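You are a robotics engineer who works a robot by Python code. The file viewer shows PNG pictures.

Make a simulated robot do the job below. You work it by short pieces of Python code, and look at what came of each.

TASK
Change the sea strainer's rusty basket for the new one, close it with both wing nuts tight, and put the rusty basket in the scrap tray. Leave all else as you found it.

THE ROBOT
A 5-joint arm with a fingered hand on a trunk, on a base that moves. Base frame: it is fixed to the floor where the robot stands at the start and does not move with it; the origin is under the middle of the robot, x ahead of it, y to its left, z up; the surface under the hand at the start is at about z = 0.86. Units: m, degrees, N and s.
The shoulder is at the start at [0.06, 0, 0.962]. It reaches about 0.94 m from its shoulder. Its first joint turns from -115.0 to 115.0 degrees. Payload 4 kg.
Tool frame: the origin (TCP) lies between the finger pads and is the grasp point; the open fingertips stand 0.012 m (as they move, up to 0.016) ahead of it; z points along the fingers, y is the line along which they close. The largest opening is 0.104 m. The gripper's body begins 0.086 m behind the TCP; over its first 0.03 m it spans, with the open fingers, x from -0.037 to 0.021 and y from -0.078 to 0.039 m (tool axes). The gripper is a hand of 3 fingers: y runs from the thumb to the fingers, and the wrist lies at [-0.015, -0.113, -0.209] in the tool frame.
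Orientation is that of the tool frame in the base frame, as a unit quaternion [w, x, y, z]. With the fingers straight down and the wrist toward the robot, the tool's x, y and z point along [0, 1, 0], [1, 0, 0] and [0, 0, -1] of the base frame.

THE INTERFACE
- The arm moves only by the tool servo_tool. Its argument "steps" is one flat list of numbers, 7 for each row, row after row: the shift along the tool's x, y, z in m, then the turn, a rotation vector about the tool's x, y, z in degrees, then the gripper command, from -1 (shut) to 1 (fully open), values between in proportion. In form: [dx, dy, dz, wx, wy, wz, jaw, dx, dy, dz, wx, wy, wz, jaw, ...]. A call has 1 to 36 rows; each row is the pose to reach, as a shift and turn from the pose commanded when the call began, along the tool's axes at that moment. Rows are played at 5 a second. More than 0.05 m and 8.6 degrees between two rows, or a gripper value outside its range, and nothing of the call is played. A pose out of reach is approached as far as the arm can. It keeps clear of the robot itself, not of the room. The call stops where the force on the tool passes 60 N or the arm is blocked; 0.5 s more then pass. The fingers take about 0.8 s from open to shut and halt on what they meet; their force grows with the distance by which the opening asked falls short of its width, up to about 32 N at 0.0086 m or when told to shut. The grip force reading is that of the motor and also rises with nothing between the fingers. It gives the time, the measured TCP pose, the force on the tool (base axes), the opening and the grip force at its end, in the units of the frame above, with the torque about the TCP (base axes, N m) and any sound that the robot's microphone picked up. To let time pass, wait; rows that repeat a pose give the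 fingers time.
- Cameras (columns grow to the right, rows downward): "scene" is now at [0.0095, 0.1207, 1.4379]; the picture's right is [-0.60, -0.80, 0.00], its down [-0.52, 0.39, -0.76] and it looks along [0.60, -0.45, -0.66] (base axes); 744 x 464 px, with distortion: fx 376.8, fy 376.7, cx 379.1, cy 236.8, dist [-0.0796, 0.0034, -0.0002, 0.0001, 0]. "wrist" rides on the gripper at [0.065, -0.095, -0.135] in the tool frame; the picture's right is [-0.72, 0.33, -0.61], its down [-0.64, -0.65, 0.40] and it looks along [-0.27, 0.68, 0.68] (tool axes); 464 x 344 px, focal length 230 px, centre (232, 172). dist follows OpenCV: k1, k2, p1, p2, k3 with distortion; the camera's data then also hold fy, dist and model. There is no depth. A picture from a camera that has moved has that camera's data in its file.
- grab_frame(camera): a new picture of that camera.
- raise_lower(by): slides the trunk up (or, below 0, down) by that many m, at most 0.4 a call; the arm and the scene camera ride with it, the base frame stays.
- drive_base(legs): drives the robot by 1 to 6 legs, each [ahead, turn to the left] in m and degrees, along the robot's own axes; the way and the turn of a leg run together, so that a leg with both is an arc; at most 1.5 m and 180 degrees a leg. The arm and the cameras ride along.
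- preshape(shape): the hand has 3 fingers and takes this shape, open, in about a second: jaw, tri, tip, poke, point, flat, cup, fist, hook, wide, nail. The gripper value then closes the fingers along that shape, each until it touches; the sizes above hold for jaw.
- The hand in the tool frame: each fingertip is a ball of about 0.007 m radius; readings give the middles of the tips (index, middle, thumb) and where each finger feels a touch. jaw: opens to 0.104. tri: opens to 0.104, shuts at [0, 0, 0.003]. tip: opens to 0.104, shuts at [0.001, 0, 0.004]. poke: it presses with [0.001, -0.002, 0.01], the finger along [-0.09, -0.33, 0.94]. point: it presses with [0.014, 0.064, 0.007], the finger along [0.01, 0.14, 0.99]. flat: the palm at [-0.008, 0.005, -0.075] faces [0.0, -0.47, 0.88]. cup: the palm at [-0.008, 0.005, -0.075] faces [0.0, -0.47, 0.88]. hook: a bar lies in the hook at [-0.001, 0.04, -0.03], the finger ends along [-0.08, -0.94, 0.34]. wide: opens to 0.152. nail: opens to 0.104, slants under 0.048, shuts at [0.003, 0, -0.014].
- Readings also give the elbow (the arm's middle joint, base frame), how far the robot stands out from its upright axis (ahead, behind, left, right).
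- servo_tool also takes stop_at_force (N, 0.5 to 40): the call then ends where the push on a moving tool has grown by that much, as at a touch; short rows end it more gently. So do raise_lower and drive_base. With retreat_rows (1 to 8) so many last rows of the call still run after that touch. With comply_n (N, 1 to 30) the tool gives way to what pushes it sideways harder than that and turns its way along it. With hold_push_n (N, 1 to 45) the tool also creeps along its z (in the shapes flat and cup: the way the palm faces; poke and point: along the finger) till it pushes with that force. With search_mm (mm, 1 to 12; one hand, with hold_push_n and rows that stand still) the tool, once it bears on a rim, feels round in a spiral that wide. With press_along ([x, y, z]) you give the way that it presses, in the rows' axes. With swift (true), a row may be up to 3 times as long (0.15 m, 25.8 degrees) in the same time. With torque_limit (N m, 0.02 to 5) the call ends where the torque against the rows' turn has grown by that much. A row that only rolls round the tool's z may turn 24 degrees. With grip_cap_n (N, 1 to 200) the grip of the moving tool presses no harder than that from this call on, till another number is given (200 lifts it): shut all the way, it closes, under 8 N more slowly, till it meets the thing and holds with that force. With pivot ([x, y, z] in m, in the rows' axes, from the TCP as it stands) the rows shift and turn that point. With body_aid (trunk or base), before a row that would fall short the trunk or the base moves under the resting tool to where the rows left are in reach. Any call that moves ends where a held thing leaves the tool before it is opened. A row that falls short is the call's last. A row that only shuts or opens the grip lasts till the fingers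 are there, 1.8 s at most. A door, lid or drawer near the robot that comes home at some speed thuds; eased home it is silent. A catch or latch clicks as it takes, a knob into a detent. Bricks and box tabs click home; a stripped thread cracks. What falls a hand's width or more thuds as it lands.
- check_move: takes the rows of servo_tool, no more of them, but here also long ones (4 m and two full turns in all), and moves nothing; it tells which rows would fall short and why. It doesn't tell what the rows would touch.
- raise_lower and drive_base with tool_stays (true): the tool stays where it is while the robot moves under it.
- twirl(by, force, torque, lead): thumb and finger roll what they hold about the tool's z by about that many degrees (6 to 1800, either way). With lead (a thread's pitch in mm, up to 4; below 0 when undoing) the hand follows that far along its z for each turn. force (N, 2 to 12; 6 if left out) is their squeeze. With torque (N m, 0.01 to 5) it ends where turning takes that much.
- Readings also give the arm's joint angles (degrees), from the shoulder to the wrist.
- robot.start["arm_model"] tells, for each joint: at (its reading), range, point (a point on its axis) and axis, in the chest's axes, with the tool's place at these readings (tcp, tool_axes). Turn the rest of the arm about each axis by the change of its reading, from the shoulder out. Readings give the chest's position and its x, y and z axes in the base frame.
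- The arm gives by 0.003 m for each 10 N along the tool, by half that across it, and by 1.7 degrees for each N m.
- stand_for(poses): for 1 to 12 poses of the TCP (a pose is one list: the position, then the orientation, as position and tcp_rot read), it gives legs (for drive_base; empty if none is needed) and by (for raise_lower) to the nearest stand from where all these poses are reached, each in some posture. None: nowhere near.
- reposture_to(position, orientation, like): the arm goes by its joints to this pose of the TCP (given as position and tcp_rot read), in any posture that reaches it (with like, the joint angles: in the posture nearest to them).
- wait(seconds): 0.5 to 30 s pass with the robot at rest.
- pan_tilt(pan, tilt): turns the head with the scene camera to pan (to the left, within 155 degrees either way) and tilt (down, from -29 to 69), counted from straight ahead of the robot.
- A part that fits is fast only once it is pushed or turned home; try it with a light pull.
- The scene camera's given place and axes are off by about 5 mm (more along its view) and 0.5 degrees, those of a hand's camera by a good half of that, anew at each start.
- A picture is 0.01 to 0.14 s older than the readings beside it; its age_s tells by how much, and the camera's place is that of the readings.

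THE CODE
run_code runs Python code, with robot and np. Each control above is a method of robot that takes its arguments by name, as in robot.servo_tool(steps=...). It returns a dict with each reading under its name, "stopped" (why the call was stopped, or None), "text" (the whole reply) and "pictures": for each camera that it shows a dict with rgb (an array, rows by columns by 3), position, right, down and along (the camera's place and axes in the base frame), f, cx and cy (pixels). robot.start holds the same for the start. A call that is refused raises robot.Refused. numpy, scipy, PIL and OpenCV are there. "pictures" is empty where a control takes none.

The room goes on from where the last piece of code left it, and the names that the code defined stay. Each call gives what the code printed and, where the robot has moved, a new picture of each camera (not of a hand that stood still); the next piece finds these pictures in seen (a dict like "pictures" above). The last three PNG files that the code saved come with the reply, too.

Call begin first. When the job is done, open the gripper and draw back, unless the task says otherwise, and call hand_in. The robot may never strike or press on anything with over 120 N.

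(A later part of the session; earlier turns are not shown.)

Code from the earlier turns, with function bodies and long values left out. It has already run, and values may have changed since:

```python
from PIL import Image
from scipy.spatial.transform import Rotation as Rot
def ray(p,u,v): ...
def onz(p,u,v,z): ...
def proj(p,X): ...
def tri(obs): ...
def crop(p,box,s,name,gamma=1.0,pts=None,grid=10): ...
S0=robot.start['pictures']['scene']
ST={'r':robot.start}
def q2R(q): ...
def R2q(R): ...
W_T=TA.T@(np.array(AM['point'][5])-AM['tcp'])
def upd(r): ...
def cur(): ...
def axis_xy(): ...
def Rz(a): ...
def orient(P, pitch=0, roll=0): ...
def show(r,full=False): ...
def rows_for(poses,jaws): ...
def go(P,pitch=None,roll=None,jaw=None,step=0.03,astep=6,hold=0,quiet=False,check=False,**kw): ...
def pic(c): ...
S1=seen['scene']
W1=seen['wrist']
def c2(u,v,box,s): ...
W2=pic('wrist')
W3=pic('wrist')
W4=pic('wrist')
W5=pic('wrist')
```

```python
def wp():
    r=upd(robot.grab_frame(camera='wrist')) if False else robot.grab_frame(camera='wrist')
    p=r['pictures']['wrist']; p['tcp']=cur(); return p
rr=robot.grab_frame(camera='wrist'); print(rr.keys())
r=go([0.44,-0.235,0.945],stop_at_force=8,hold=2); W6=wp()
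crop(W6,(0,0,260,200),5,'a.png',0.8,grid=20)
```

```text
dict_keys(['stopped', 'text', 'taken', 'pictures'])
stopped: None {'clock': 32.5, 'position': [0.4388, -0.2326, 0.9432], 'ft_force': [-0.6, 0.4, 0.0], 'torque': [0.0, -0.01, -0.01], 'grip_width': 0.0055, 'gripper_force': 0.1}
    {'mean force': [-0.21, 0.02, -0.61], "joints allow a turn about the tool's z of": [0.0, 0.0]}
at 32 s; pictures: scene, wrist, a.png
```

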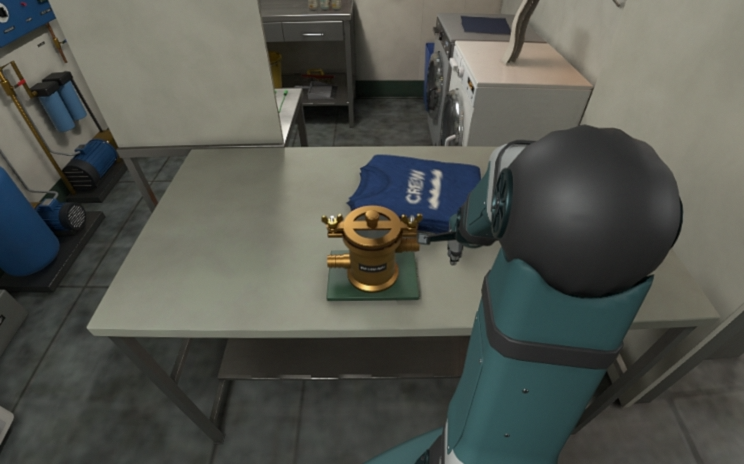

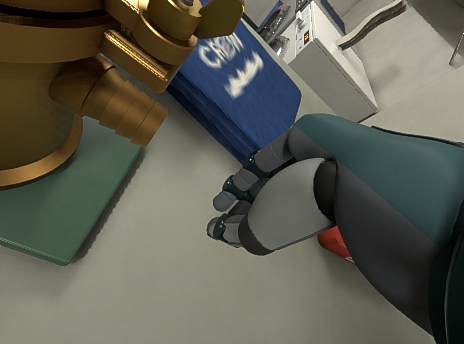

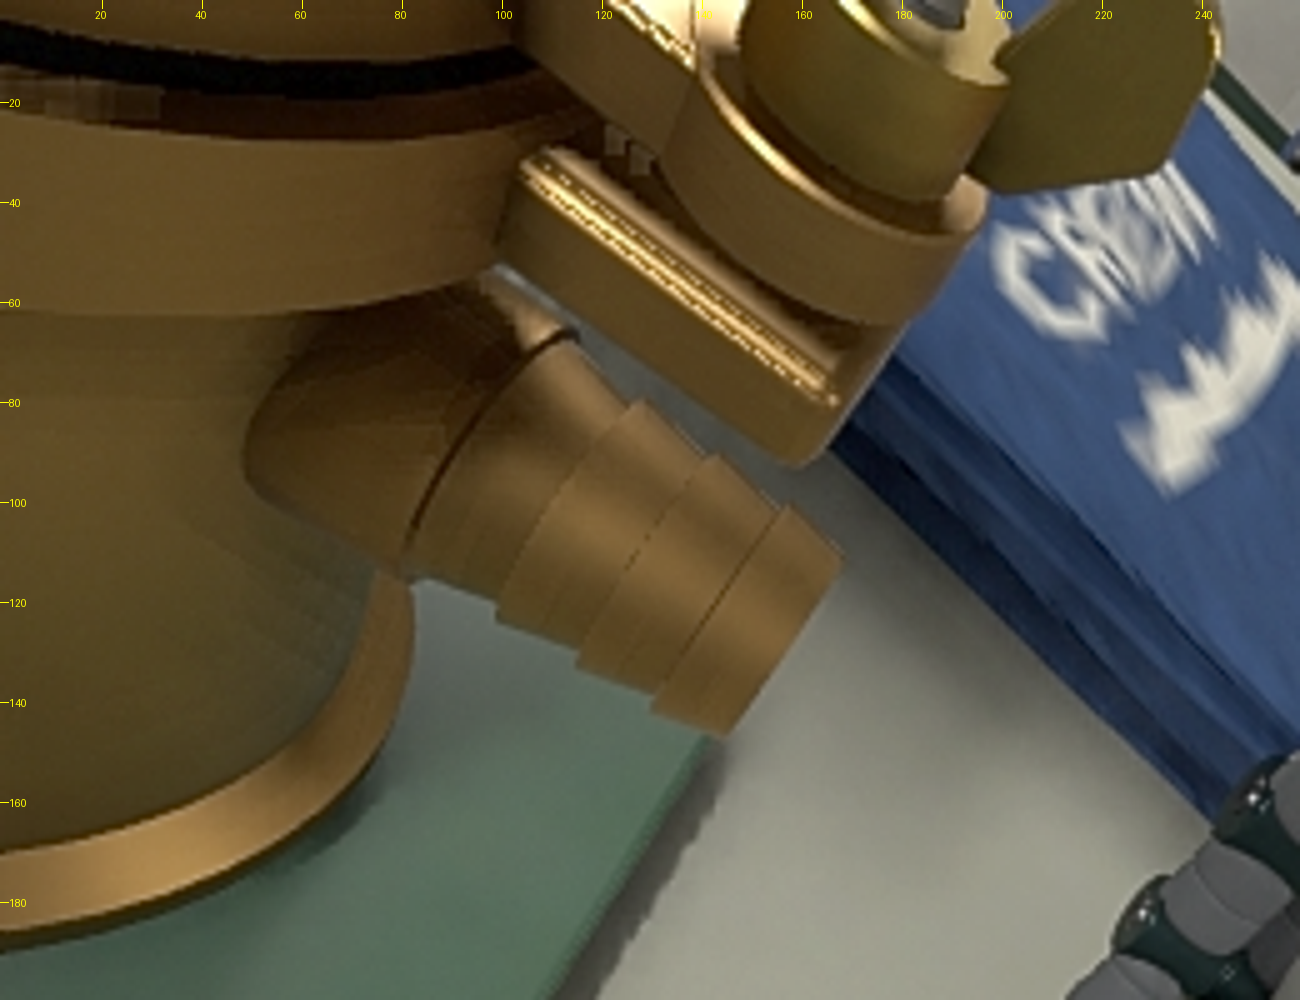

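```python
CAM_T=np.array([0.065,-0.095,-0.135])
def tcp_for_cam(C,pitch,roll):
    P=np.array(C,float)
    for i in range(20): P=np.array(C)-orient(P,pitch,roll)@CAM_T
    return P
P_,R_=W6['tcp']; CR=R_.T@np.array([W6['right'],W6['down'],W6['along']]).T; CT=R_.T@(W6['position']-P_); print(CR,CT)
def virt(P,R): 
    M=R@CR; return dict(position=P+R@CT,right=M[:,0],down=M[:,1],along=M[:,2],f=230.4,cx=232.,cy=172.)
def tcp_for_view(X,uv,dist,pitch,roll):
    d=np.array([(uv[0]-232)/230.4,(uv[1]-172)/230.4,1]);d*=dist/np.linalg.norm(d)
    t=CT+CR@d;P=np.array(X,float)
    for i in range(30): P=np.array(X)-orient(P,pitch,roll)@t
    return P
KN=np.array([0.529,-0.085,1.03])
plans=[((130,170),0.19,0,0),((150,110),0.22,0,50),((130,170),0.19,0,-50),((130,170),0.2,0,95),((130,170),.2,-20,0),((170,90),.2,25,0),((130,170),0.2,0,-90)]
for uv,d,p,ro in plans:
    P=tcp_for_view(KN,uv,d,p,ro);R=orient(P,p,ro)
    print(p,ro,P,'cam',P+R@CT,'wrist',P+R@W_T,'z',R[:,2])
```

```text
[[-0.7199 -0.64   -0.2683]
 [ 0.3254 -0.653   0.6839]
 [-0.613   0.4051  0.6784]] [ 0.0652 -0.0953 -0.1363]
0 0 [ 0.5023 -0.155   1.0581] cam [ 0.4372 -0.0596  1.1944] wrist [ 0.3912 -0.1279  1.2674] z [ 0.  0. -1.]
0 50 [ 0.4167 -0.087   1.0135] cam [ 0.3755 -0.0325  1.1786] wrist [ 0.2793 -0.077   1.2082] z [ 0.3167  0.3765 -0.8706]
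0 -50 [ 0.5619 -0.128   1.0889] cam [ 0.4383 -0.053   1.1939] wrist [ 0.4541 -0.0863  1.2975] z [ 0.0677 -0.4873 -0.8706]
0 95 [ 0.4482 -0.0744  1.0094] cam [ 0.3984 -0.0721  1.1809] wrist [ 0.2888 -0.0641  1.1864] z [ 0.667   0.433  -0.6062]
-20 0 [ 0.5094 -0.1583  1.0661] cam [ 0.4931 -0.0819  1.2267] wrist [ 0.4713 -0.1596  1.3015] z [-0.3185  0.1246 -0.9397]
25 0 [ 0.4485 -0.1516  0.9985] cam [ 0.3426 -0.0343  1.0818] wrist [ 0.2672 -0.089   1.1403] z [ 0.3874 -0.1688 -0.9063]
0 -90 [ 0.5711 -0.0692  1.101 ] cam [ 0.4198 -0.053   1.1945] wrist [ 0.4442 -0.0251  1.298 ] z [ 0.4386 -0.6331 -0.6378]
at 32 s; pictures: none, as the robot has not moved
```

```python
r=go([0.43,-0.25,1.0],quiet=True); r=go([0.45,-0.24,1.12],quiet=True)
CAL=[]
plans=[([0.505,-0.15,1.075],0,0),([0.56,-0.125,1.09],0,-50),([0.57,-0.07,1.105],0,-90),([0.51,-0.155,1.08],-20,0),([0.47,-0.13,1.075],15,0),([0.45,-0.10,1.075],0,50),([0.48,-0.075,1.075],0,95)]
for P,p,ro in plans:
    r=go(P,pitch=p,roll=ro,hold=2,quiet=True)
    print(r['stopped'],np.array(r['position'])-P, np.degrees(Rot.from_matrix(cur()[1].T@orient(P,p,ro)).as_rotvec()))
    CAL.append(wp())
r=go([0.50,-0.15,1.12],pitch=0,roll=0)
ims=[c['rgb'] for c in CAL]+[np.zeros_like(CAL[0]['rgb'])]*2
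Image.fromarray(np.vstack([np.hstack(ims[i*3:i*3+3]) for i in range(3)])).save('a.png')
```

```text
None [ 0.0015 -0.0021 -0.0028] [-0.2536 -0.0362  0.1054]
None [ 0.0016 -0.0009  0.    ] [-0.1857 -0.1142  0.0439]
None [ 0.0009 -0.0016 -0.0003] [ 0.0461  0.1907 -0.0721]
None [-0.0016  0.0012  0.0028] [-0.2549 -0.2919 -0.3447]
None [ 0.0004 -0.0017 -0.0023] [0.0724 0.2906 0.4199]
None [-0.0001  0.0015  0.001 ] [-0.3038 -0.1713  0.072 ]
None [ 0.0005 -0.0002 -0.0006] [-0.0903 -0.0293  0.0592]
stopped: None {'clock': 54.0, 'position': [0.4795, -0.0775, 1.0758], 'ft_force': [-0.1, -0.3, 0.2], 'torque': [0.01, 0.01, -0.01], 'grip_width': 0.0055, 'gripper_force': 0.0}
    {'out of reach, approached as far as the arm can': "row 1 (row 1: the arm can't take that pose from this posture; short by 0.002 m and 3.0 degrees)", "joints allow a turn about the tool's z of": [10.0, -10.0]}
at 54 s; pictures: scene, wrist, a.png
```

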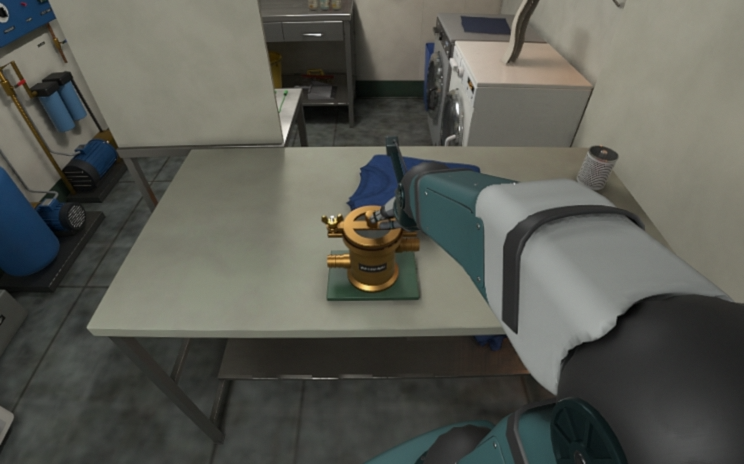

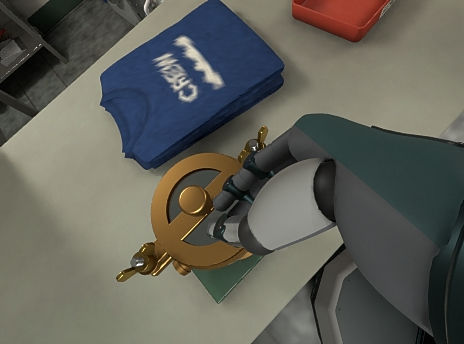

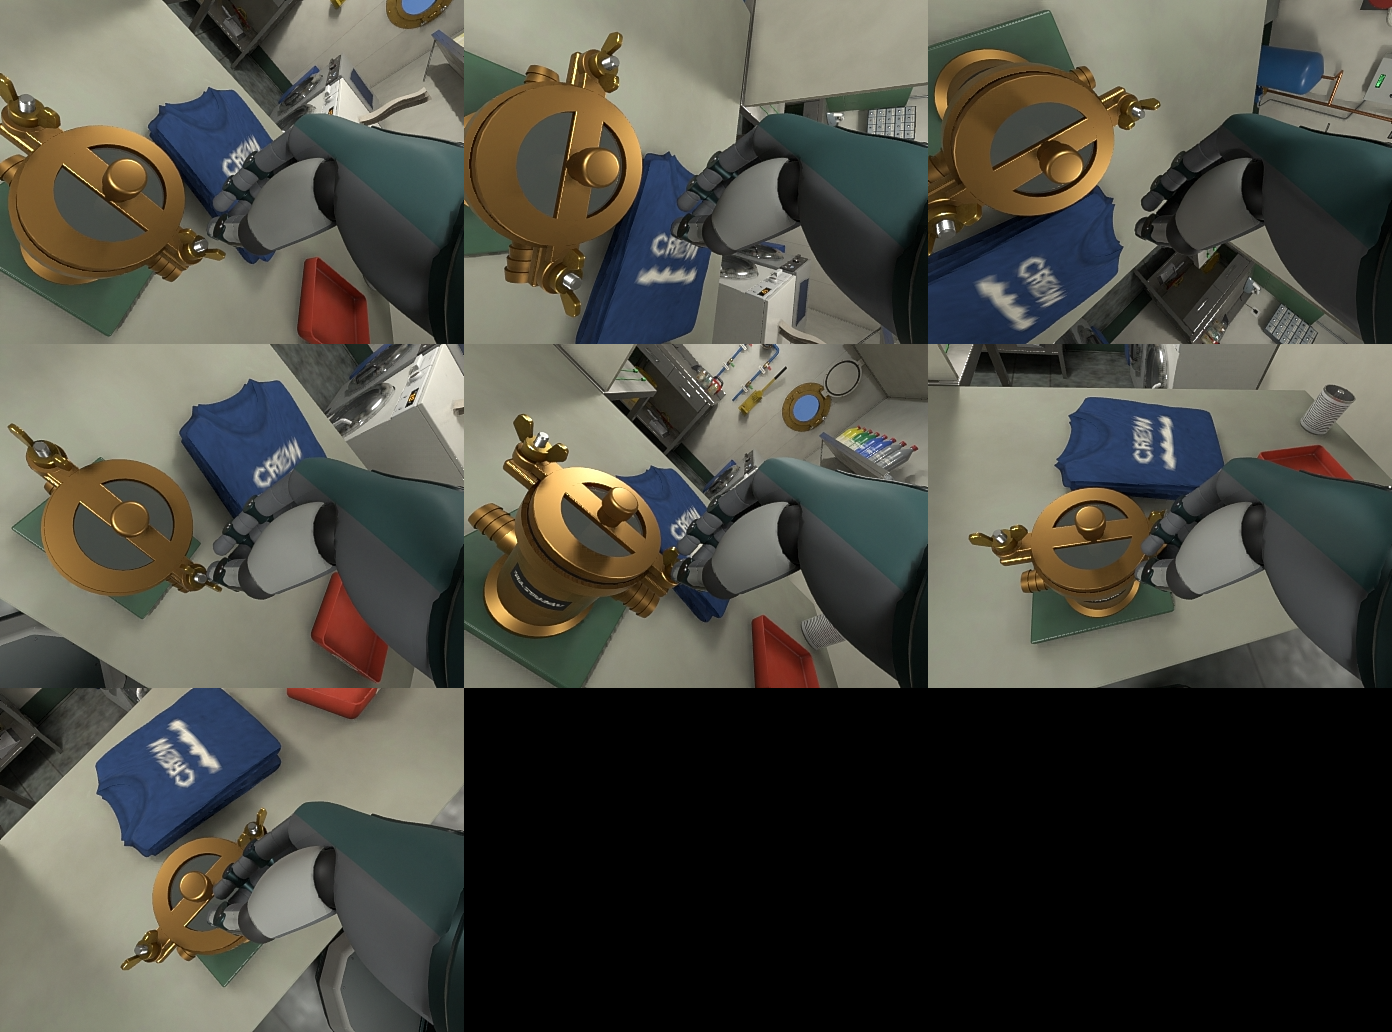

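```python
print(r['text'])
def pr():
    q=ST['r']['joint angles']; return 143.0-(q[1]+q[3]+q[5]), q[6]
print(pr())
ST['pitch'],ST['roll']=pr()
print(np.degrees(Rot.from_matrix(cur()[1].T@orient(cur()[0],*pr())).as_rotvec()))
go([0.50,-0.15,1.12],pitch=0,roll=0,check=True)
go([0.48,-0.08,1.12],pitch=0,roll=60,check=True)
```

```text
clock: 54.0
position: [0.4795, -0.0775, 1.0758]
tcp_rot: [-0.262, 0.9, -0.034, 0.347]
ft_force: [-0.1, -0.3, 0.2]
torque: [0.01, 0.01, -0.01]
grip_width: 0.0055
gripper_force: 0.0
shape: jaw
fingertips: [[0.0052, 0.0093, 0.0039], [-0.0115, 0.0103, 0.0042], [0.0001, -0.0116, 0.0034]]
joint angles: [15.3, -15.6, 0.0, 135.8, 0.0, 22.5, 92.2]
elbow: [0.007, 0.0135, 1.401]
out of reach, approached as far as the arm can: row 1 (row 1: the arm can't take that pose from this posture; short by 0.002 m and 3.0 degrees)
joints allow a turn about the tool's z of: [10.0, -10.0]
trunk travel left (down, up): [-0.575, 0.415]
robot x, y, heading: [0.002, -0.0003, 0.1]
stands out: [0.5, 0.286, 0.326, 0.326]
chest position: [0.0006, 0.0011, 1.0614]
chest axes: [[1.0, 0.0, 0.0001], [0.0, 1.0, -0.0001], [-0.0001, 0.0001, 1.0]]
head pan, tilt: [-25.0, 45.0]
(0.29999999999998295, 92.2)
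[-0.0099  0.0733  0.2167]
every row is in reach
fingertips at the last pose, as now bent (base frame): [[0.511, -0.15, 1.116], [0.506, -0.166, 1.116], [0.491, -0.148, 1.117]]
every row is in reach
fingertips at the last pose, as now bent (base frame): [[0.491, -0.086, 1.118], [0.478, -0.092, 1.109], [0.477, -0.072, 1.12]]
at 54 s; pictures: scene, wrist
```

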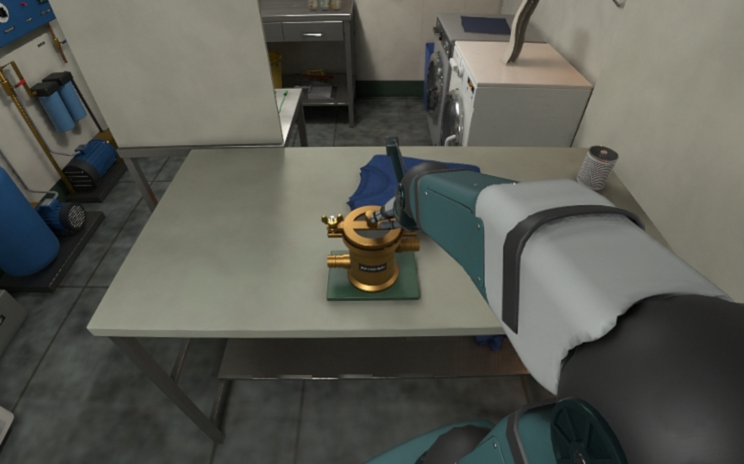

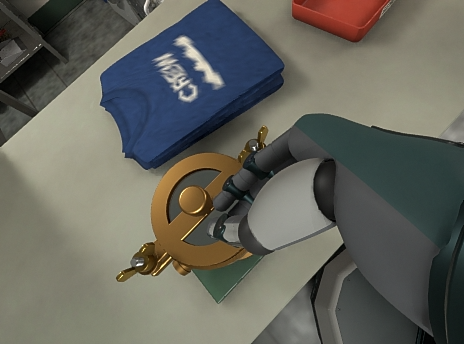

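```python
r=go([0.48,-0.08,1.12],pitch=0,roll=60,astep=4); print(pr())
r=go([0.50,-0.15,1.12],pitch=0,roll=0,astep=4); print(pr())
SL=np.array([0.5588,-0.0111,1.036]); KN=np.array([0.529,-0.085,1.0377]); SR=2*KN-SL; SR[2]=1.036
VW=CAL+[W1,W2,W4,W5]
def mosaic(views,pts,name,h=16,s=6,gamma=0.8,cols=None):
    from PIL import ImageDraw
    tiles=[];orig={}
    for i,p in enumerate(views):
        for j,X in enumerate(pts):
            u,v=np.round(proj(p,X)[0]).astype(int)
            a=(255*(p['rgb']/255.)**gamma).astype(np.uint8)
            im=Image.fromarray(a).crop((u-h,v-h,u+h,v+h)).resize((2*h*s,2*h*s),Image.BICUBIC)
            ImageDraw.Draw(im).text((2,2),f'{i},{j}',fill='red')
            orig[i,j]=(u-h,v-h); tiles.append(np.array(im))
    cols=cols or 2*len(pts)
    while len(tiles)%cols: tiles.append(np.zeros_like(tiles[0]))
    Image.fromarray(np.vstack([np.hstack(tiles[k:k+cols]) for k in range(0,len(tiles),cols)])).save(name)
    return orig
org=mosaic(VW,[SL,KN,SR],'a.png',h=25,s=4)
```

```text
stopped: None {'clock': 56.1, 'position': [0.4792, -0.0826, 1.12], 'ft_force': [-0.1, -0.9, 0.1], 'torque': [-0.02, -0.03, 0.03], 'grip_width': 0.0055, 'gripper_force': 0.0}
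    {"joints allow a turn about the tool's z of": [0.0, 0.0]}
(-0.19999999999998863, 59.8)
stopped: None {'clock': 59.4, 'position': [0.5017, -0.1494, 1.1198], 'ft_force': [-0.2, -0.4, 0.4], 'torque': [-0.02, -0.05, 0.0], 'grip_width': 0.0055, 'gripper_force': 0.0}
    {"joints allow a turn about the tool's z of": [0.0, 0.0]}
(-0.30000000000001137, 0.3)
at 59 s; pictures: scene, wrist, a.png
```

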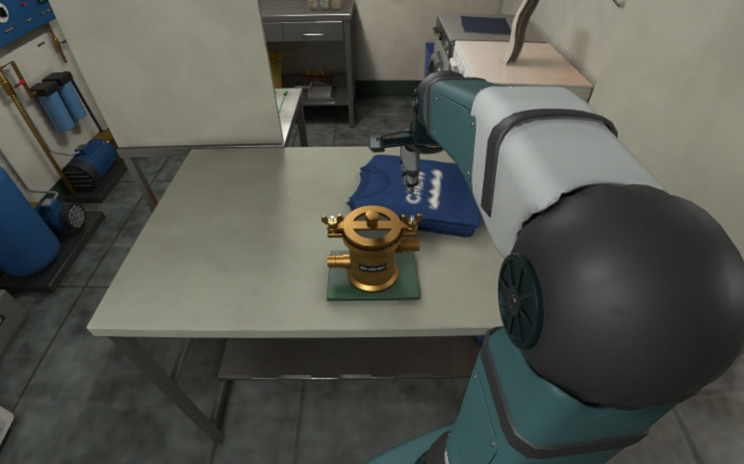

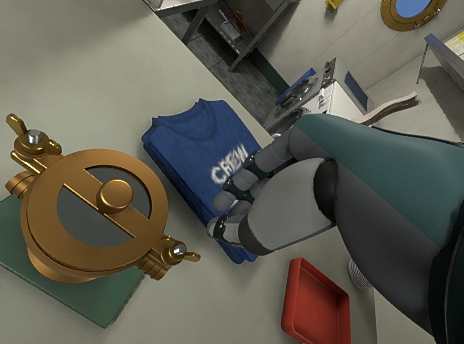

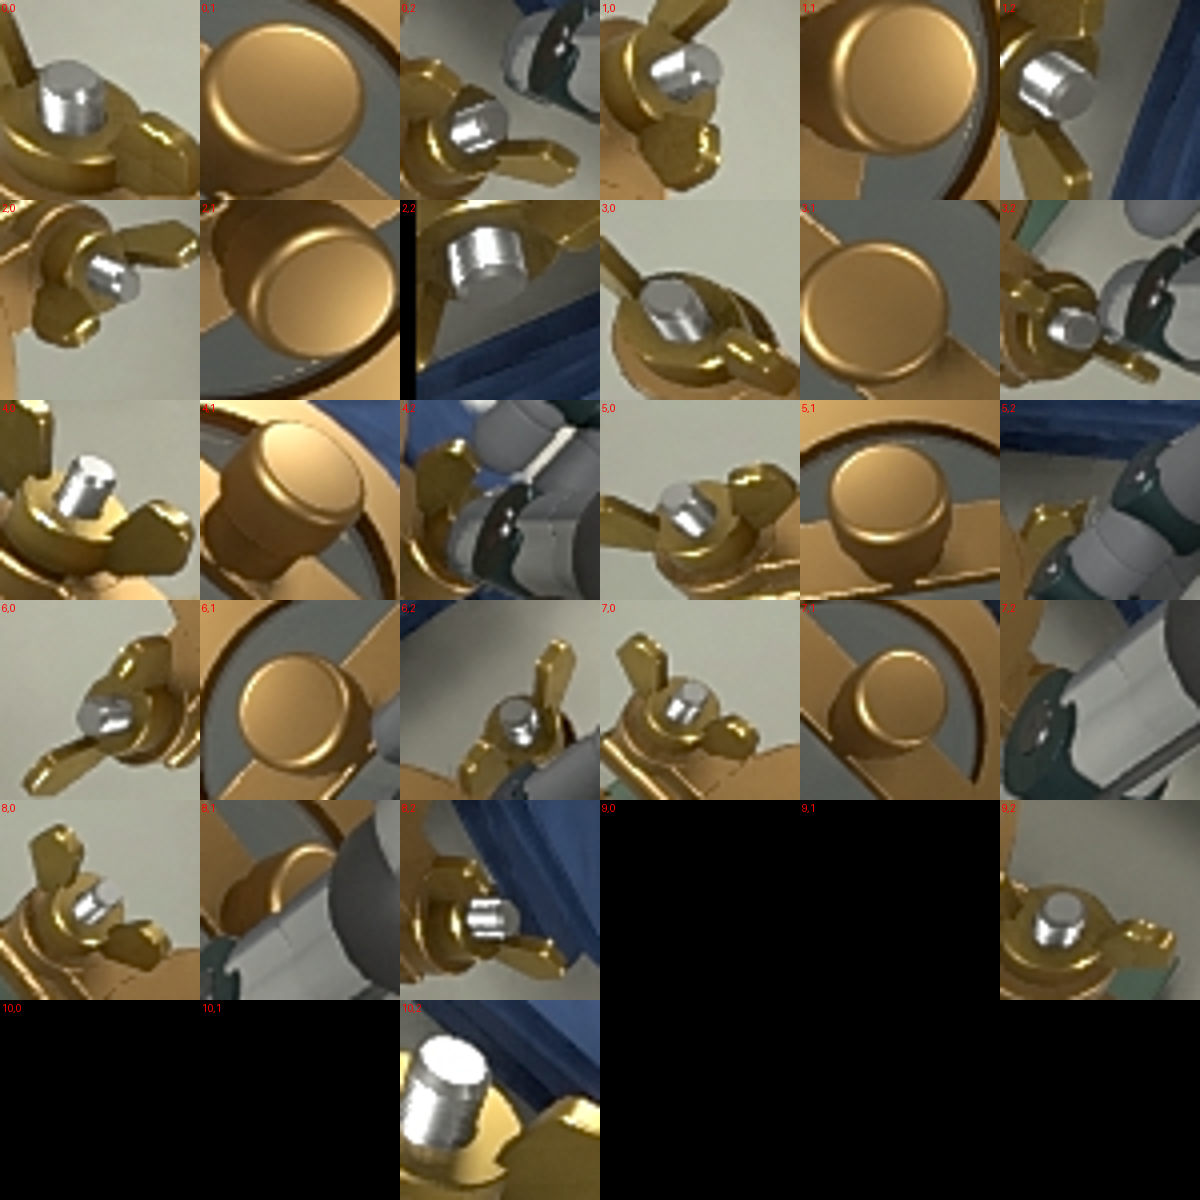

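```python
from scipy.optimize import least_squares
picks={(0,0):(69,77),(0,1):(287,85),(0,2):(488,119),(1,0):(705,68),(1,1):(912,72),(1,2):(1072,97),(2,0):(124,290),(2,1):(328,301),(2,2):(490,288),
(3,0):(663,296),(3,1):(877,309),(3,2):(1081,327),(4,0):(95,470),(4,1):(312,462),(5,0):(679,497),(5,1):(888,486),(6,0):(91,716),(6,1):(290,709),(6,2):(515,713),
(7,0):(693,692),(7,1):(904,693),(8,0):(109,890),(8,2):(508,919),(9,2):(1064,907),(10,2):(454,1060)}
OBS=[(i,j,org[i,j][0]+(u%200)/4-.5,org[i,j][1]+(v%200)/4-.5) for (i,j),(u,v) in picks.items()]
def fixcam(p,x):
    M=np.array([p['right'],p['down'],p['along']]).T
    q=dict(p);q['position']=np.array(p['position'])+M@x[:3];M=M@Rot.from_rotvec(x[3:6]).as_matrix()
    q['right'],q['down'],q['along']=M.T;return q
def res(x):
    cams=[fixcam(p,x) for p in VW];X=x[6:].reshape(-1,3)
    e=[(proj(cams[i],X[j])[0]-[u,v])/0.5 for i,j,u,v in OBS]
    return np.concatenate(e+[x[:3]/0.003,x[3:6]/np.radians(.4)])
s=least_squares(res,np.r_[np.zeros(6),SL,KN,SR]);x=s.x
print(x[:3],np.degrees(x[3:6]));print(x[6:].reshape(-1,3));print(np.sqrt(np.diag(np.linalg.inv(s.jac.T@s.jac))))
for o,e in zip(OBS,res(x)[:-6].reshape(-1,2)*.5): print(o[:2],e.round(1),end='; ')
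XC=x[:6].copy();SL,KN,SR=x[6:].reshape(-1,3)
print('\n',np.linalg.norm(SL-SR),(SL+SR)/2-KN, 'offset in tool',CR@XC[:3])
```

```text
[ 0.0009  0.0028 -0.0018] [ 0.3133 -0.045   0.2528]
[[ 0.5533 -0.0084  1.0461]
 [ 0.5227 -0.0801  1.0531]
 [ 0.491  -0.1516  1.0467]]
[0.0005 0.0005 0.0006 0.0023 0.0023 0.0022 0.0004 0.0002 0.0006 0.0004 0.0002 0.0006 0.0004 0.0002 0.0007]
(0, 0) [ 1.  -0.6]; (0, 1) [ 0.5 -1. ]; (0, 2) [ 1.3 -1.6]; (1, 0) [0.3 0.5]; (1, 1) [0.7 2. ]; (1, 2) [1.5 1.6]; (2, 0) [-0.3 -1. ]; (2, 1) [-0.8 -1.5]; (2, 2) [-0.5 -0.7]; (3, 0) [-0.4 -0.9]; (3, 1) [-1.5 -1.7]; (3, 2) [0.  0.2]; (4, 0) [ 1.2 -0.8]; (4, 1) [ 0.9 -0. ]; (5, 0) [0.7 0.9]; (5, 1) [0.1 1.6]; (6, 0) [-0.1  0.5]; (6, 1) [-0.1  0.1]; (6, 2) [-0.4 -0.1]; (7, 0) [-0.2  0.1]; (7, 1) [0.2 0.2]; (8, 0) [-2.   0.9]; (8, 2) [-0.6 -0.1]; (9, 2) [-0.4 -0.1]; (10, 2) [-1.2  1.1]; 
 0.1562136697994399 [-0.0005  0.0001 -0.0067] offset in tool [-0.002  -0.0028 -0.0006]
at 59 s; pictures: none, as the robot has not moved
```

```python
def F(p): return fixcam(p,XC)
def circ(C,r,z=None,n=40):
    a=np.linspace(0,2*np.pi,n,endpoint=False);C=np.array(C,float)
    return np.stack([C[0]+r*np.cos(a),C[1]+r*np.sin(a),np.full(n,C[2] if z is None else z)],1)
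def shiftcam(p,X,uv):
    o,d=ray(p,*uv); q=dict(p); t=(X-o)@d; q['position']=X-d*t; return q
U=(SL-SR);U[2]=0;U/=np.linalg.norm(U); Nn=np.array([U[1],-U[0],0]); print(U,Nn)
uv5=[o[2:] for o in OBS if o[:2]==(10,2)][0]
w5=shiftcam(F(W5),SR,uv5)
def onplane(p,u,v,X,n):
    o,d=ray(p,u,v);return o+d*((X-o)@n)/(d@n)
pts=np.vstack([circ(SR,.003),circ(SR,.004,1.036),circ(SR,.0105,1.036),circ(SR,.0105,1.027),circ(SR,.013,1.027),circ(SR,.013,1.019)])
crop(w5,(10,30,160,180),8,'a.png',0.8,pts=pts)
crop(F(W6),(60,0,260,120),6,'b.png',0.7,pts=pts)
```

```text
[0.3988 0.917  0.    ] [ 0.917  -0.3988  0.    ]
at 59 s; pictures: a.png, b.png
```

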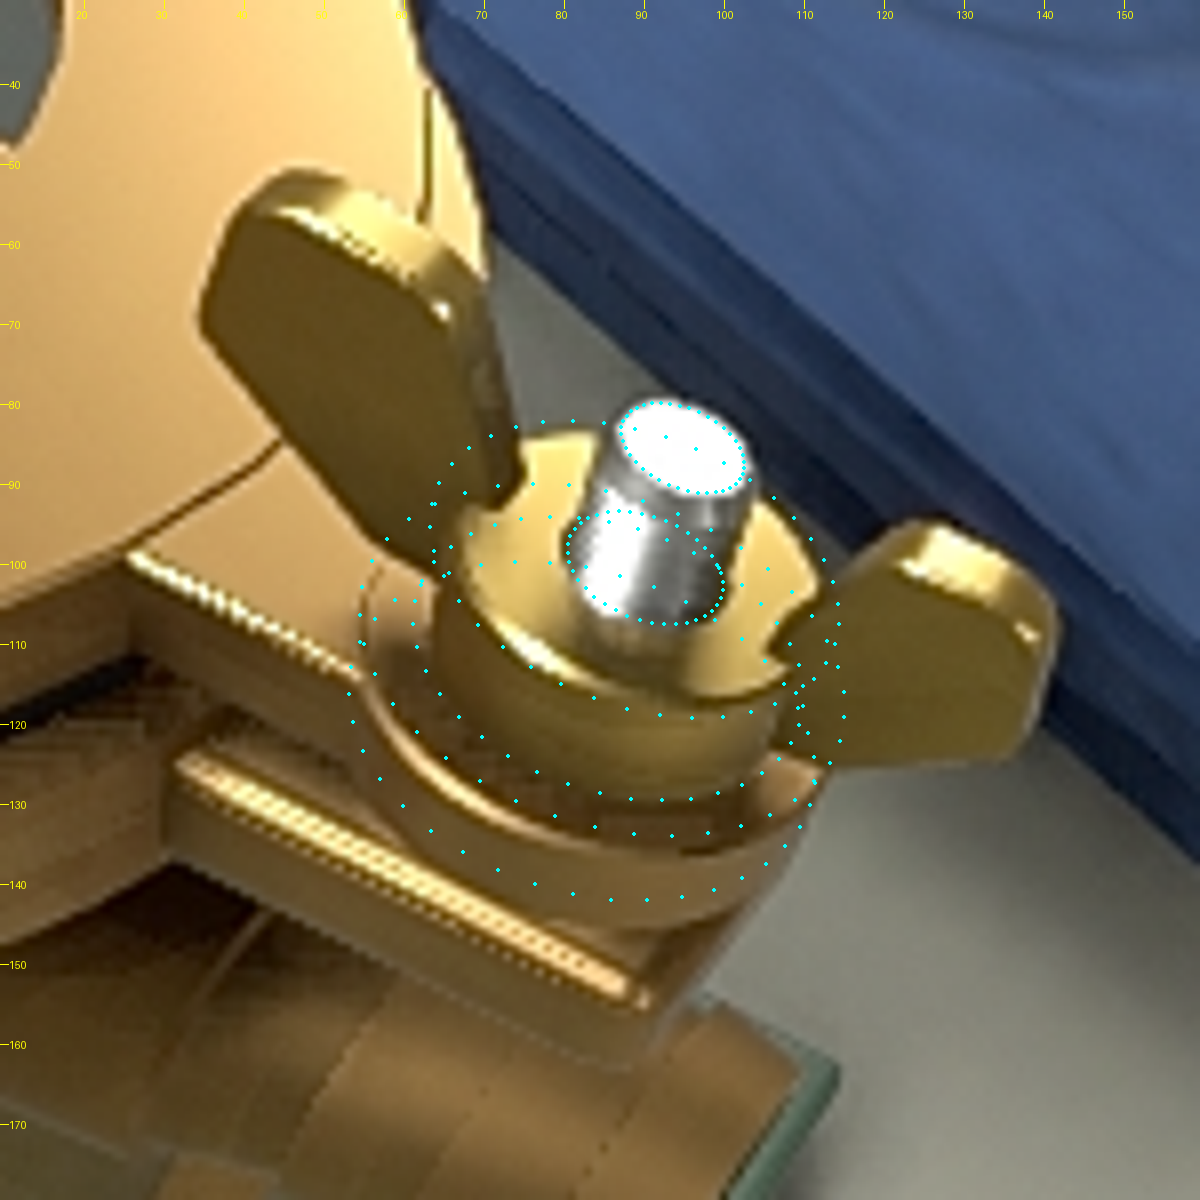

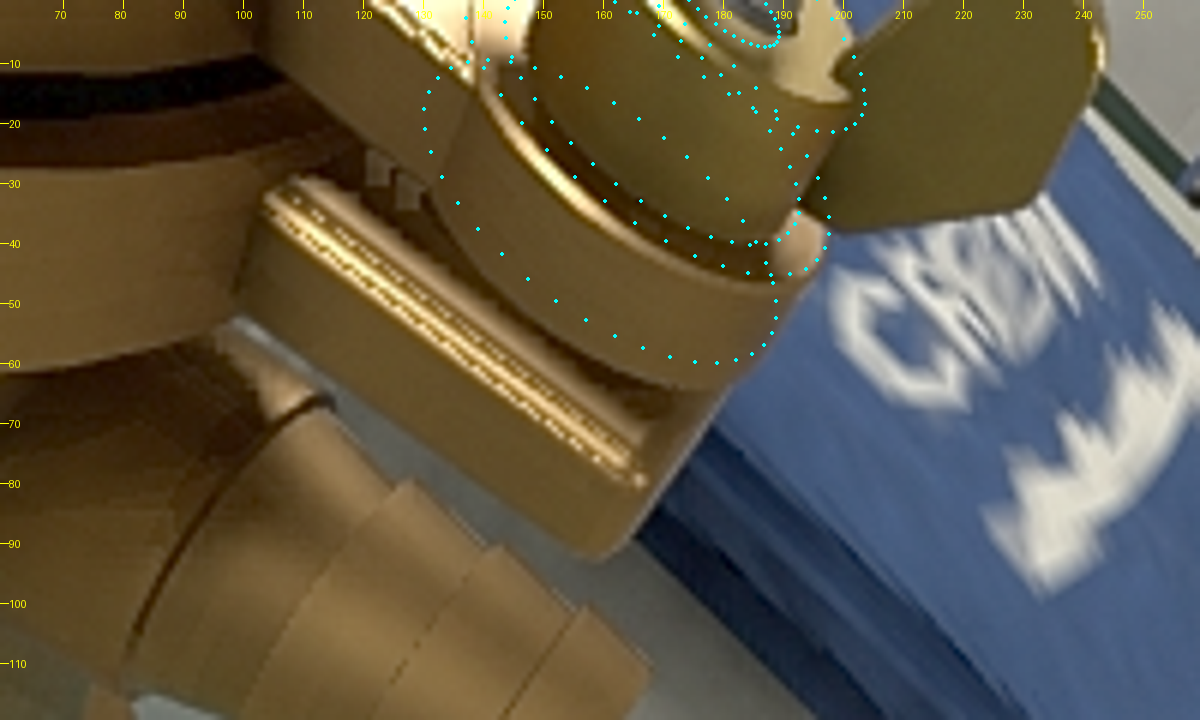

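```python
for nm,(u,v) in dict(inner_top_out=(300,185),inner_top_in=(465,285),outer_top_in=(920,540),outer_top_out=(1040,620)).items():
    for z in (1.048,1.051): 
        X=onz(w5,*c2(u,v,(10,30),8),z)-SR; print(nm,z,np.hypot(*X[:2]).round(4),np.degrees(np.arctan2(X[1],X[0])).round(1))
ims=[]
for sh in ['tip','nail','poke','point']:
    r=upd(robot.preshape(shape=sh)); print(sh,'open',r['fingertips'],r['grip_width'])
    if sh in('tip','nail'):
        r=upd(robot.servo_tool(steps=[0,0,0,0,0,0,-0.55]*2)); print(sh,r['fingertips'],r['grip_width'])
    ims.append(pic('wrist')['rgb'])
    if sh in('tip','nail'):
        r=upd(robot.servo_tool(steps=[0,0,0,0,0,0,-1]*2)); print(sh,r['fingertips'],r['grip_width'])
Image.fromarray(np.vstack([np.hstack(ims[:2]),np.hstack(ims[2:])])).resize((1392,1032),Image.BICUBIC).save('a.png')
```

```text
inner_top_out 1.048 0.0196 67.1
inner_top_out 1.051 0.0183 75.8
inner_top_in 1.048 0.0119 65.6
inner_top_in 1.051 0.0109 80.2
outer_top_in 1.048 0.0123 -100.3
outer_top_in 1.051 0.0125 -113.7
outer_top_out 1.048 0.0198 -105.6
outer_top_out 1.051 0.0198 -113.9
tip open [[-0.0001, 0.0582, 0.003], [-0.0087, -0.004, -0.046], [0.0003, -0.0581, 0.0021]] 0.0991
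tip [[0.0003, 0.0184, 0.004], [-0.0089, -0.0042, -0.0469], [0.0007, -0.0185, 0.003]] 0.0184
tip [[0.0019, 0.0029, 0.0049], [-0.0098, -0.0043, -0.0507], [-0.0003, -0.005, 0.0032]] 0.0
nail open [[-0.0006, 0.0551, 0.0029], [-0.0092, -0.0029, -0.0483], [-0.0007, -0.0531, 0.003]] 0.0954
nail [[0.0015, 0.0182, -0.0146], [-0.0087, -0.0036, -0.0481], [0.0012, -0.0186, -0.0162]] 0.0232
nail [[0.0044, 0.0044, -0.0135], [-0.0087, -0.0041, -0.047], [0.0022, -0.0071, -0.0148]] 0.0
poke open [[0.0018, 0.0059, 0.0051], [-0.0085, -0.0028, -0.0442], [0.0121, 0.0015, -0.0385]] 0.0
point open [[0.0137, 0.0652, -0.0011], [-0.0093, -0.0083, -0.0524], [0.0177, 0.0342, -0.0267]] 0.0
at 72 s; pictures: scene, wrist, a.png
```

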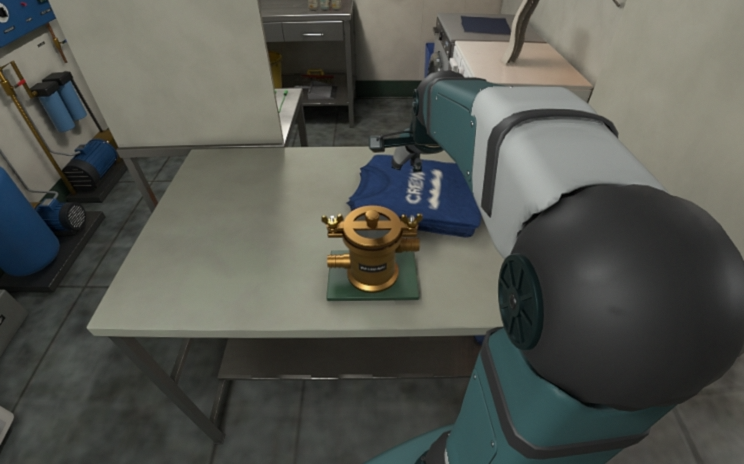

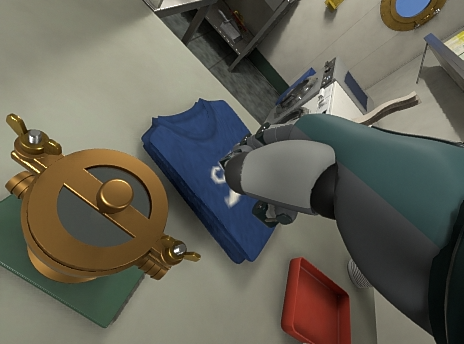

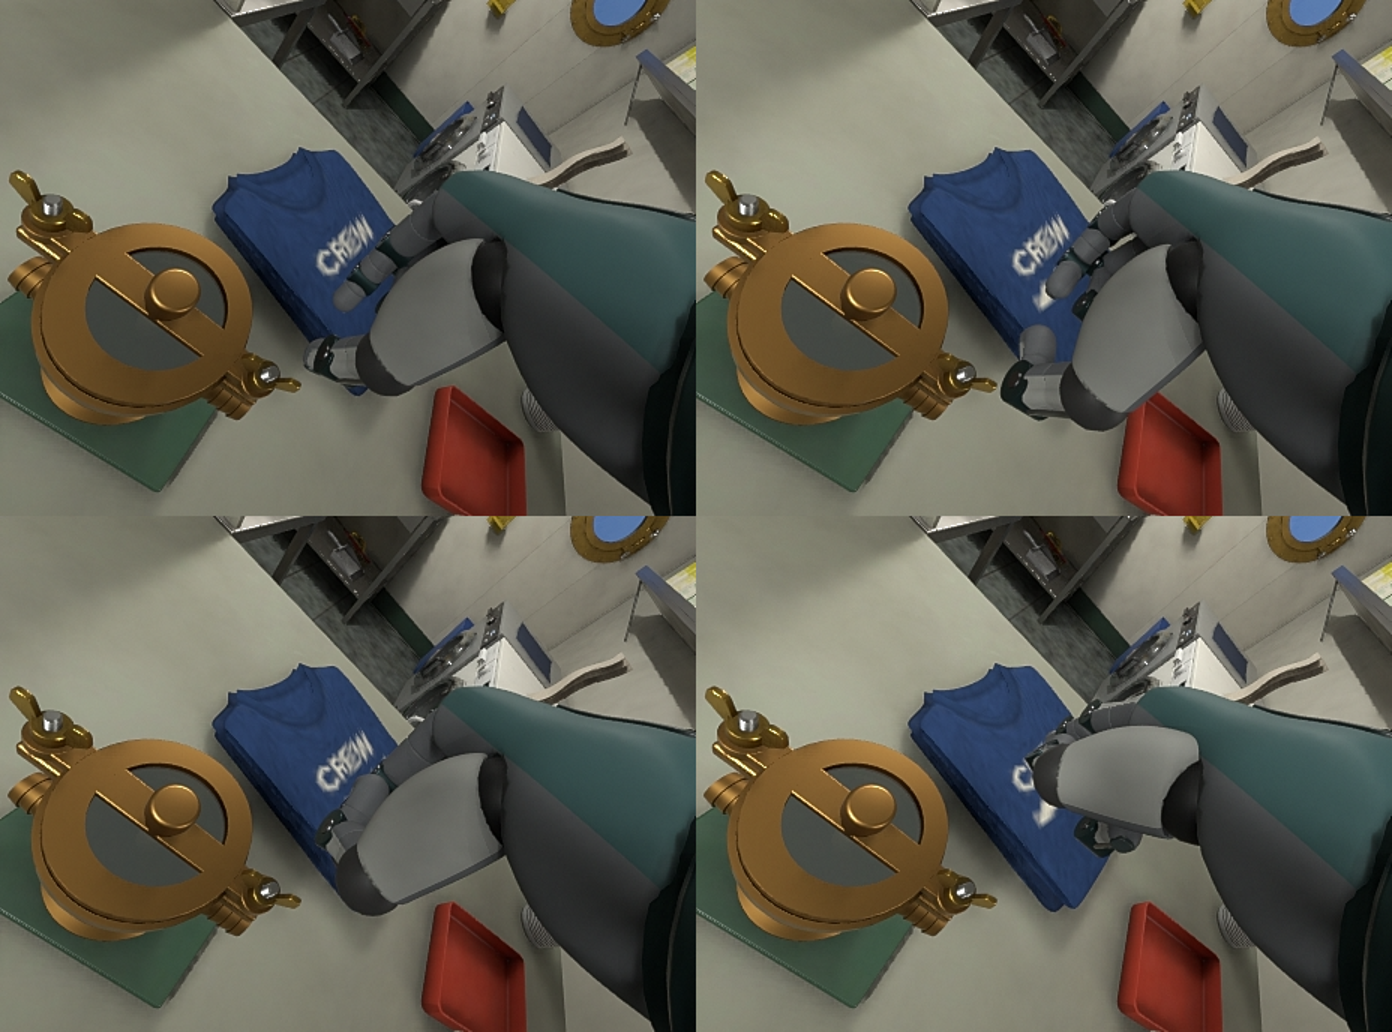

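```python
def tips():
    P,R=cur(); return P+np.array(ST['r']['fingertips'])@R.T
def fine(P,tol=0.0005,n=4,**kw):
    for i in range(n):
        e=np.array(P)-cur()[0]
        if np.linalg.norm(e)<tol: break
        r=go(P,quiet=True,hold=1,**kw)
        print('  err',((np.array(r['position'])-P)*1000).round(1),r['stopped'] or '')
        if r['stopped']: break
    return ST['r']
def jawv(w): return w/0.104*2-1
r=upd(robot.preshape(shape='tip'))
r=go([SR[0],SR[1],1.075],jaw=jawv(0.036),hold=2)
fine([SR[0],SR[1],1.06]); print(tips(),pr())
w=F(wp()); crop(w,(150,150,290,290),7,'a.png',0.8,pts=np.vstack([circ(SR,.003),tips()]))
```

```text
stopped: None {'clock': 74.6, 'position': [0.4897, -0.152, 1.0754], 'ft_force': [-0.7, 0.2, 0.6], 'torque': [0.0, -0.01, -0.01], 'grip_width': 0.0377, 'gripper_force': 4.3}
    {'mean force': [-0.11, -0.6, 0.06], "joints allow a turn about the tool's z of": [0.0, 0.0]}
  err [ 2.3  0.1 -0.7] 
  err [-1.1 -0.3  1. ] 
  err [ 0.9 -0.2 -1. ] 
  err [ 0.2 -1.4  0.2] 
[[ 0.5141 -0.1622  1.056 ]
 [ 0.4832 -0.1596  1.1075]
 [ 0.4664 -0.1426  1.0569]] (0.10000000000002274, 0.3)
at 78 s; pictures: scene, wrist, a.png
```

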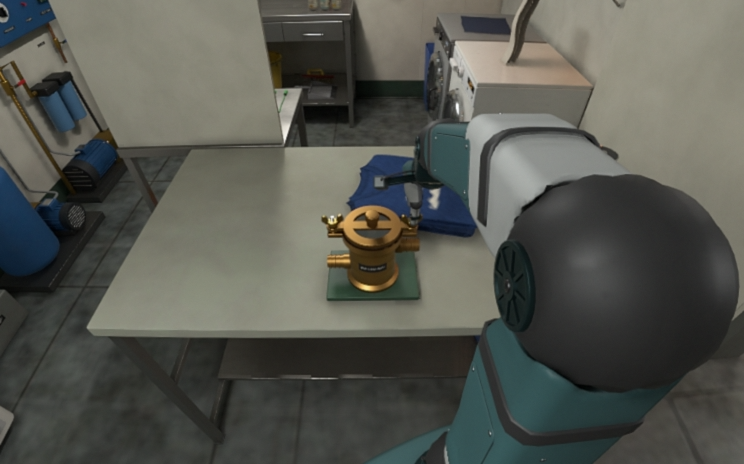

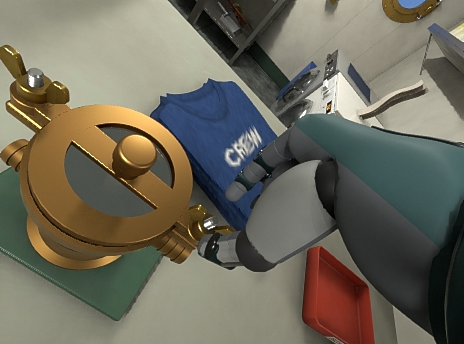

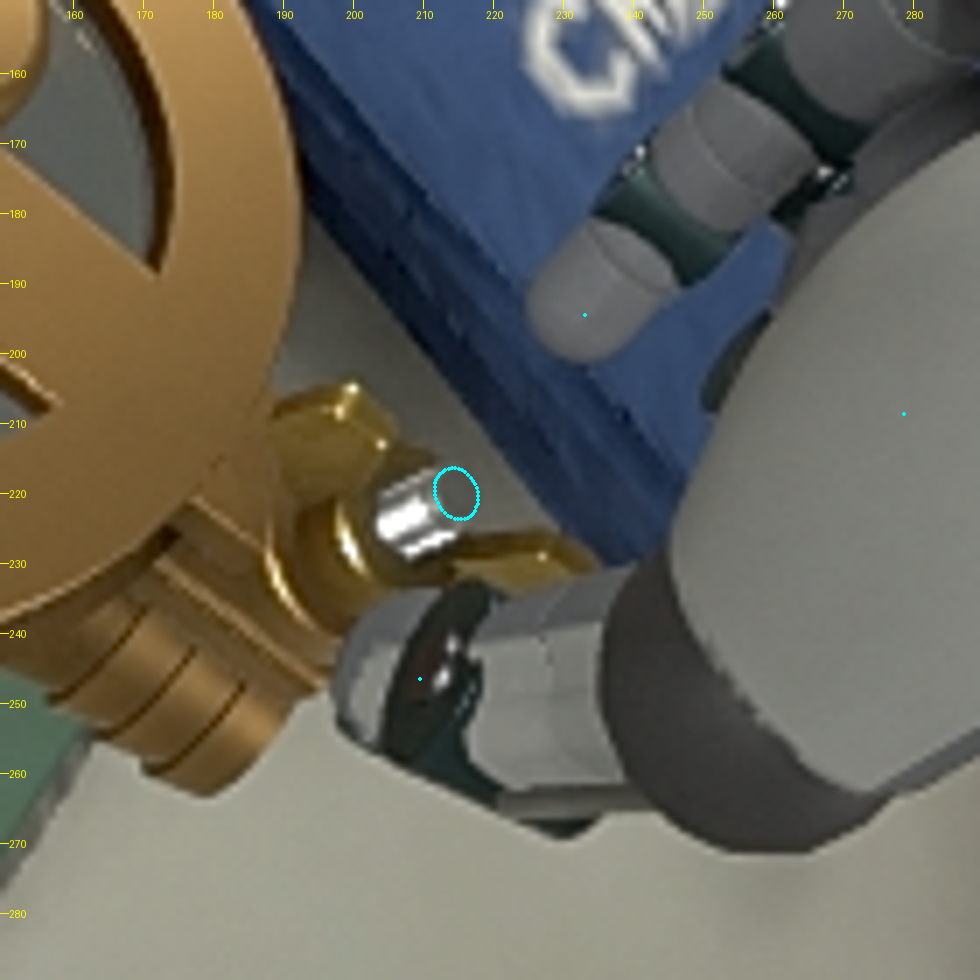

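```python
P0,Rc=cur();acc=np.zeros(3);j=ST['jaw']
for d in [(0,0,0),(0,0,0),(0,0,-5),(0,0,-5),(0,0,5),(0,0,2),(0,2,0),(0,2,0),(0,-2,0),(0,-1,0),(0,-1,0),(1,0,0),(1,0,0),(1,0,0),(-1,0,0),(-1,0,0),(-1,0,0)]:
    d=np.array(d)/1000;acc+=d
    r=upd(robot.servo_tool(steps=[*map(float,d),0,0,0,j]*2))
    print(d*1000,((Rc.T@(cur()[0]-P0)-acc)*1000).round(1),r['joint angles'],r['chest position'])
```

```text
[0. 0. 0.] [0. 0. 0.] [21.4, -4.2, 0.0, 122.1, 0.0, 25.0, 0.3] [0.0007, 0.0011, 1.0614]
[0. 0. 0.] [-0.   0.   0.1] [21.4, -4.2, 0.0, 122.1, 0.0, 25.0, 0.3] [0.0007, 0.0011, 1.0614]
[ 0.  0. -5.] [ 0.4 -0.4 -1.2] [21.4, -4.7, 0.0, 121.7, 0.0, 25.9, 0.3] [0.0008, 0.001, 1.0614]
[ 0.  0. -5.] [ 1.  -0.2 -0.3] [21.4, -4.8, 0.0, 121.1, 0.0, 26.6, 0.3] [0.0008, 0.001, 1.0614]
[0. 0. 5.] [ 0.3 -1.3  0. ] [21.4, -4.5, 0.0, 121.6, 0.0, 25.9, 0.4] [0.0007, 0.0011, 1.0614]
[0. 0. 2.] [ 1.3 -0.3  0.9] [21.4, -4.4, 0.0, 121.9, 0.0, 25.4, 0.4] [0.0007, 0.001, 1.0614]
[0. 2. 0.] [ 1.3 -2.4  0.4] [21.4, -4.1, 0.0, 121.7, 0.0, 25.4, 0.4] [0.0007, 0.0011, 1.0614]
[0. 2. 0.] [ 0.  -0.5  0.7] [21.4, -3.8, 0.0, 121.2, 0.0, 25.6, 0.4] [0.0006, 0.0011, 1.0614]
[ 0. -2.  0.] [ 1.  -1.4  0.1] [21.3, -4.1, 0.0, 121.6, 0.0, 25.5, 0.4] [0.0006, 0.0011, 1.0614]
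[ 0. -1.  0.] [ 1.5 -1.6 -0.3] [21.3, -4.3, 0.0, 121.8, 0.0, 25.5, 0.4] [0.0007, 0.0011, 1.0614]
[ 0. -1.  0.] [-0.5 -1.4 -0. ] [21.3, -4.5, 0.0, 121.9, 0.0, 25.5, 0.4] [0.0006, 0.0011, 1.0614]
[1. 0. 0.] [ 1.  -0.6  0.5] [21.2, -4.4, 0.0, 121.8, 0.0, 25.5, 0.5] [0.0006, 0.0011, 1.0614]
[1. 0. 0.] [ 0.2 -0.8 -0.3] [21.1, -4.4, 0.0, 121.9, 0.0, 25.5, 0.6] [0.0007, 0.0011, 1.0614]
[1. 0. 0.] [ 0.4 -0.8 -0.5] [21.1, -4.5, 0.0, 122.0, 0.0, 25.5, 0.6] [0.0007, 0.0011, 1.0614]
[-1.  0.  0.] [ 1.3 -0.8 -0.5] [21.1, -4.5, 0.0, 122.0, 0.0, 25.5, 0.6] [0.0007, 0.0011, 1.0614]
[-1.  0.  0.] [ 1.7 -1.4  1.2] [21.2, -4.5, 0.0, 122.1, 0.0, 25.5, 0.5] [0.0007, 0.001, 1.0614]
[-1.  0.  0.] [ 1.3 -1.9  1. ] [21.3, -4.5, 0.0, 122.1, 0.0, 25.5, 0.4] [0.0007, 0.001, 1.0614]
at 88 s; pictures: scene, wrist
```

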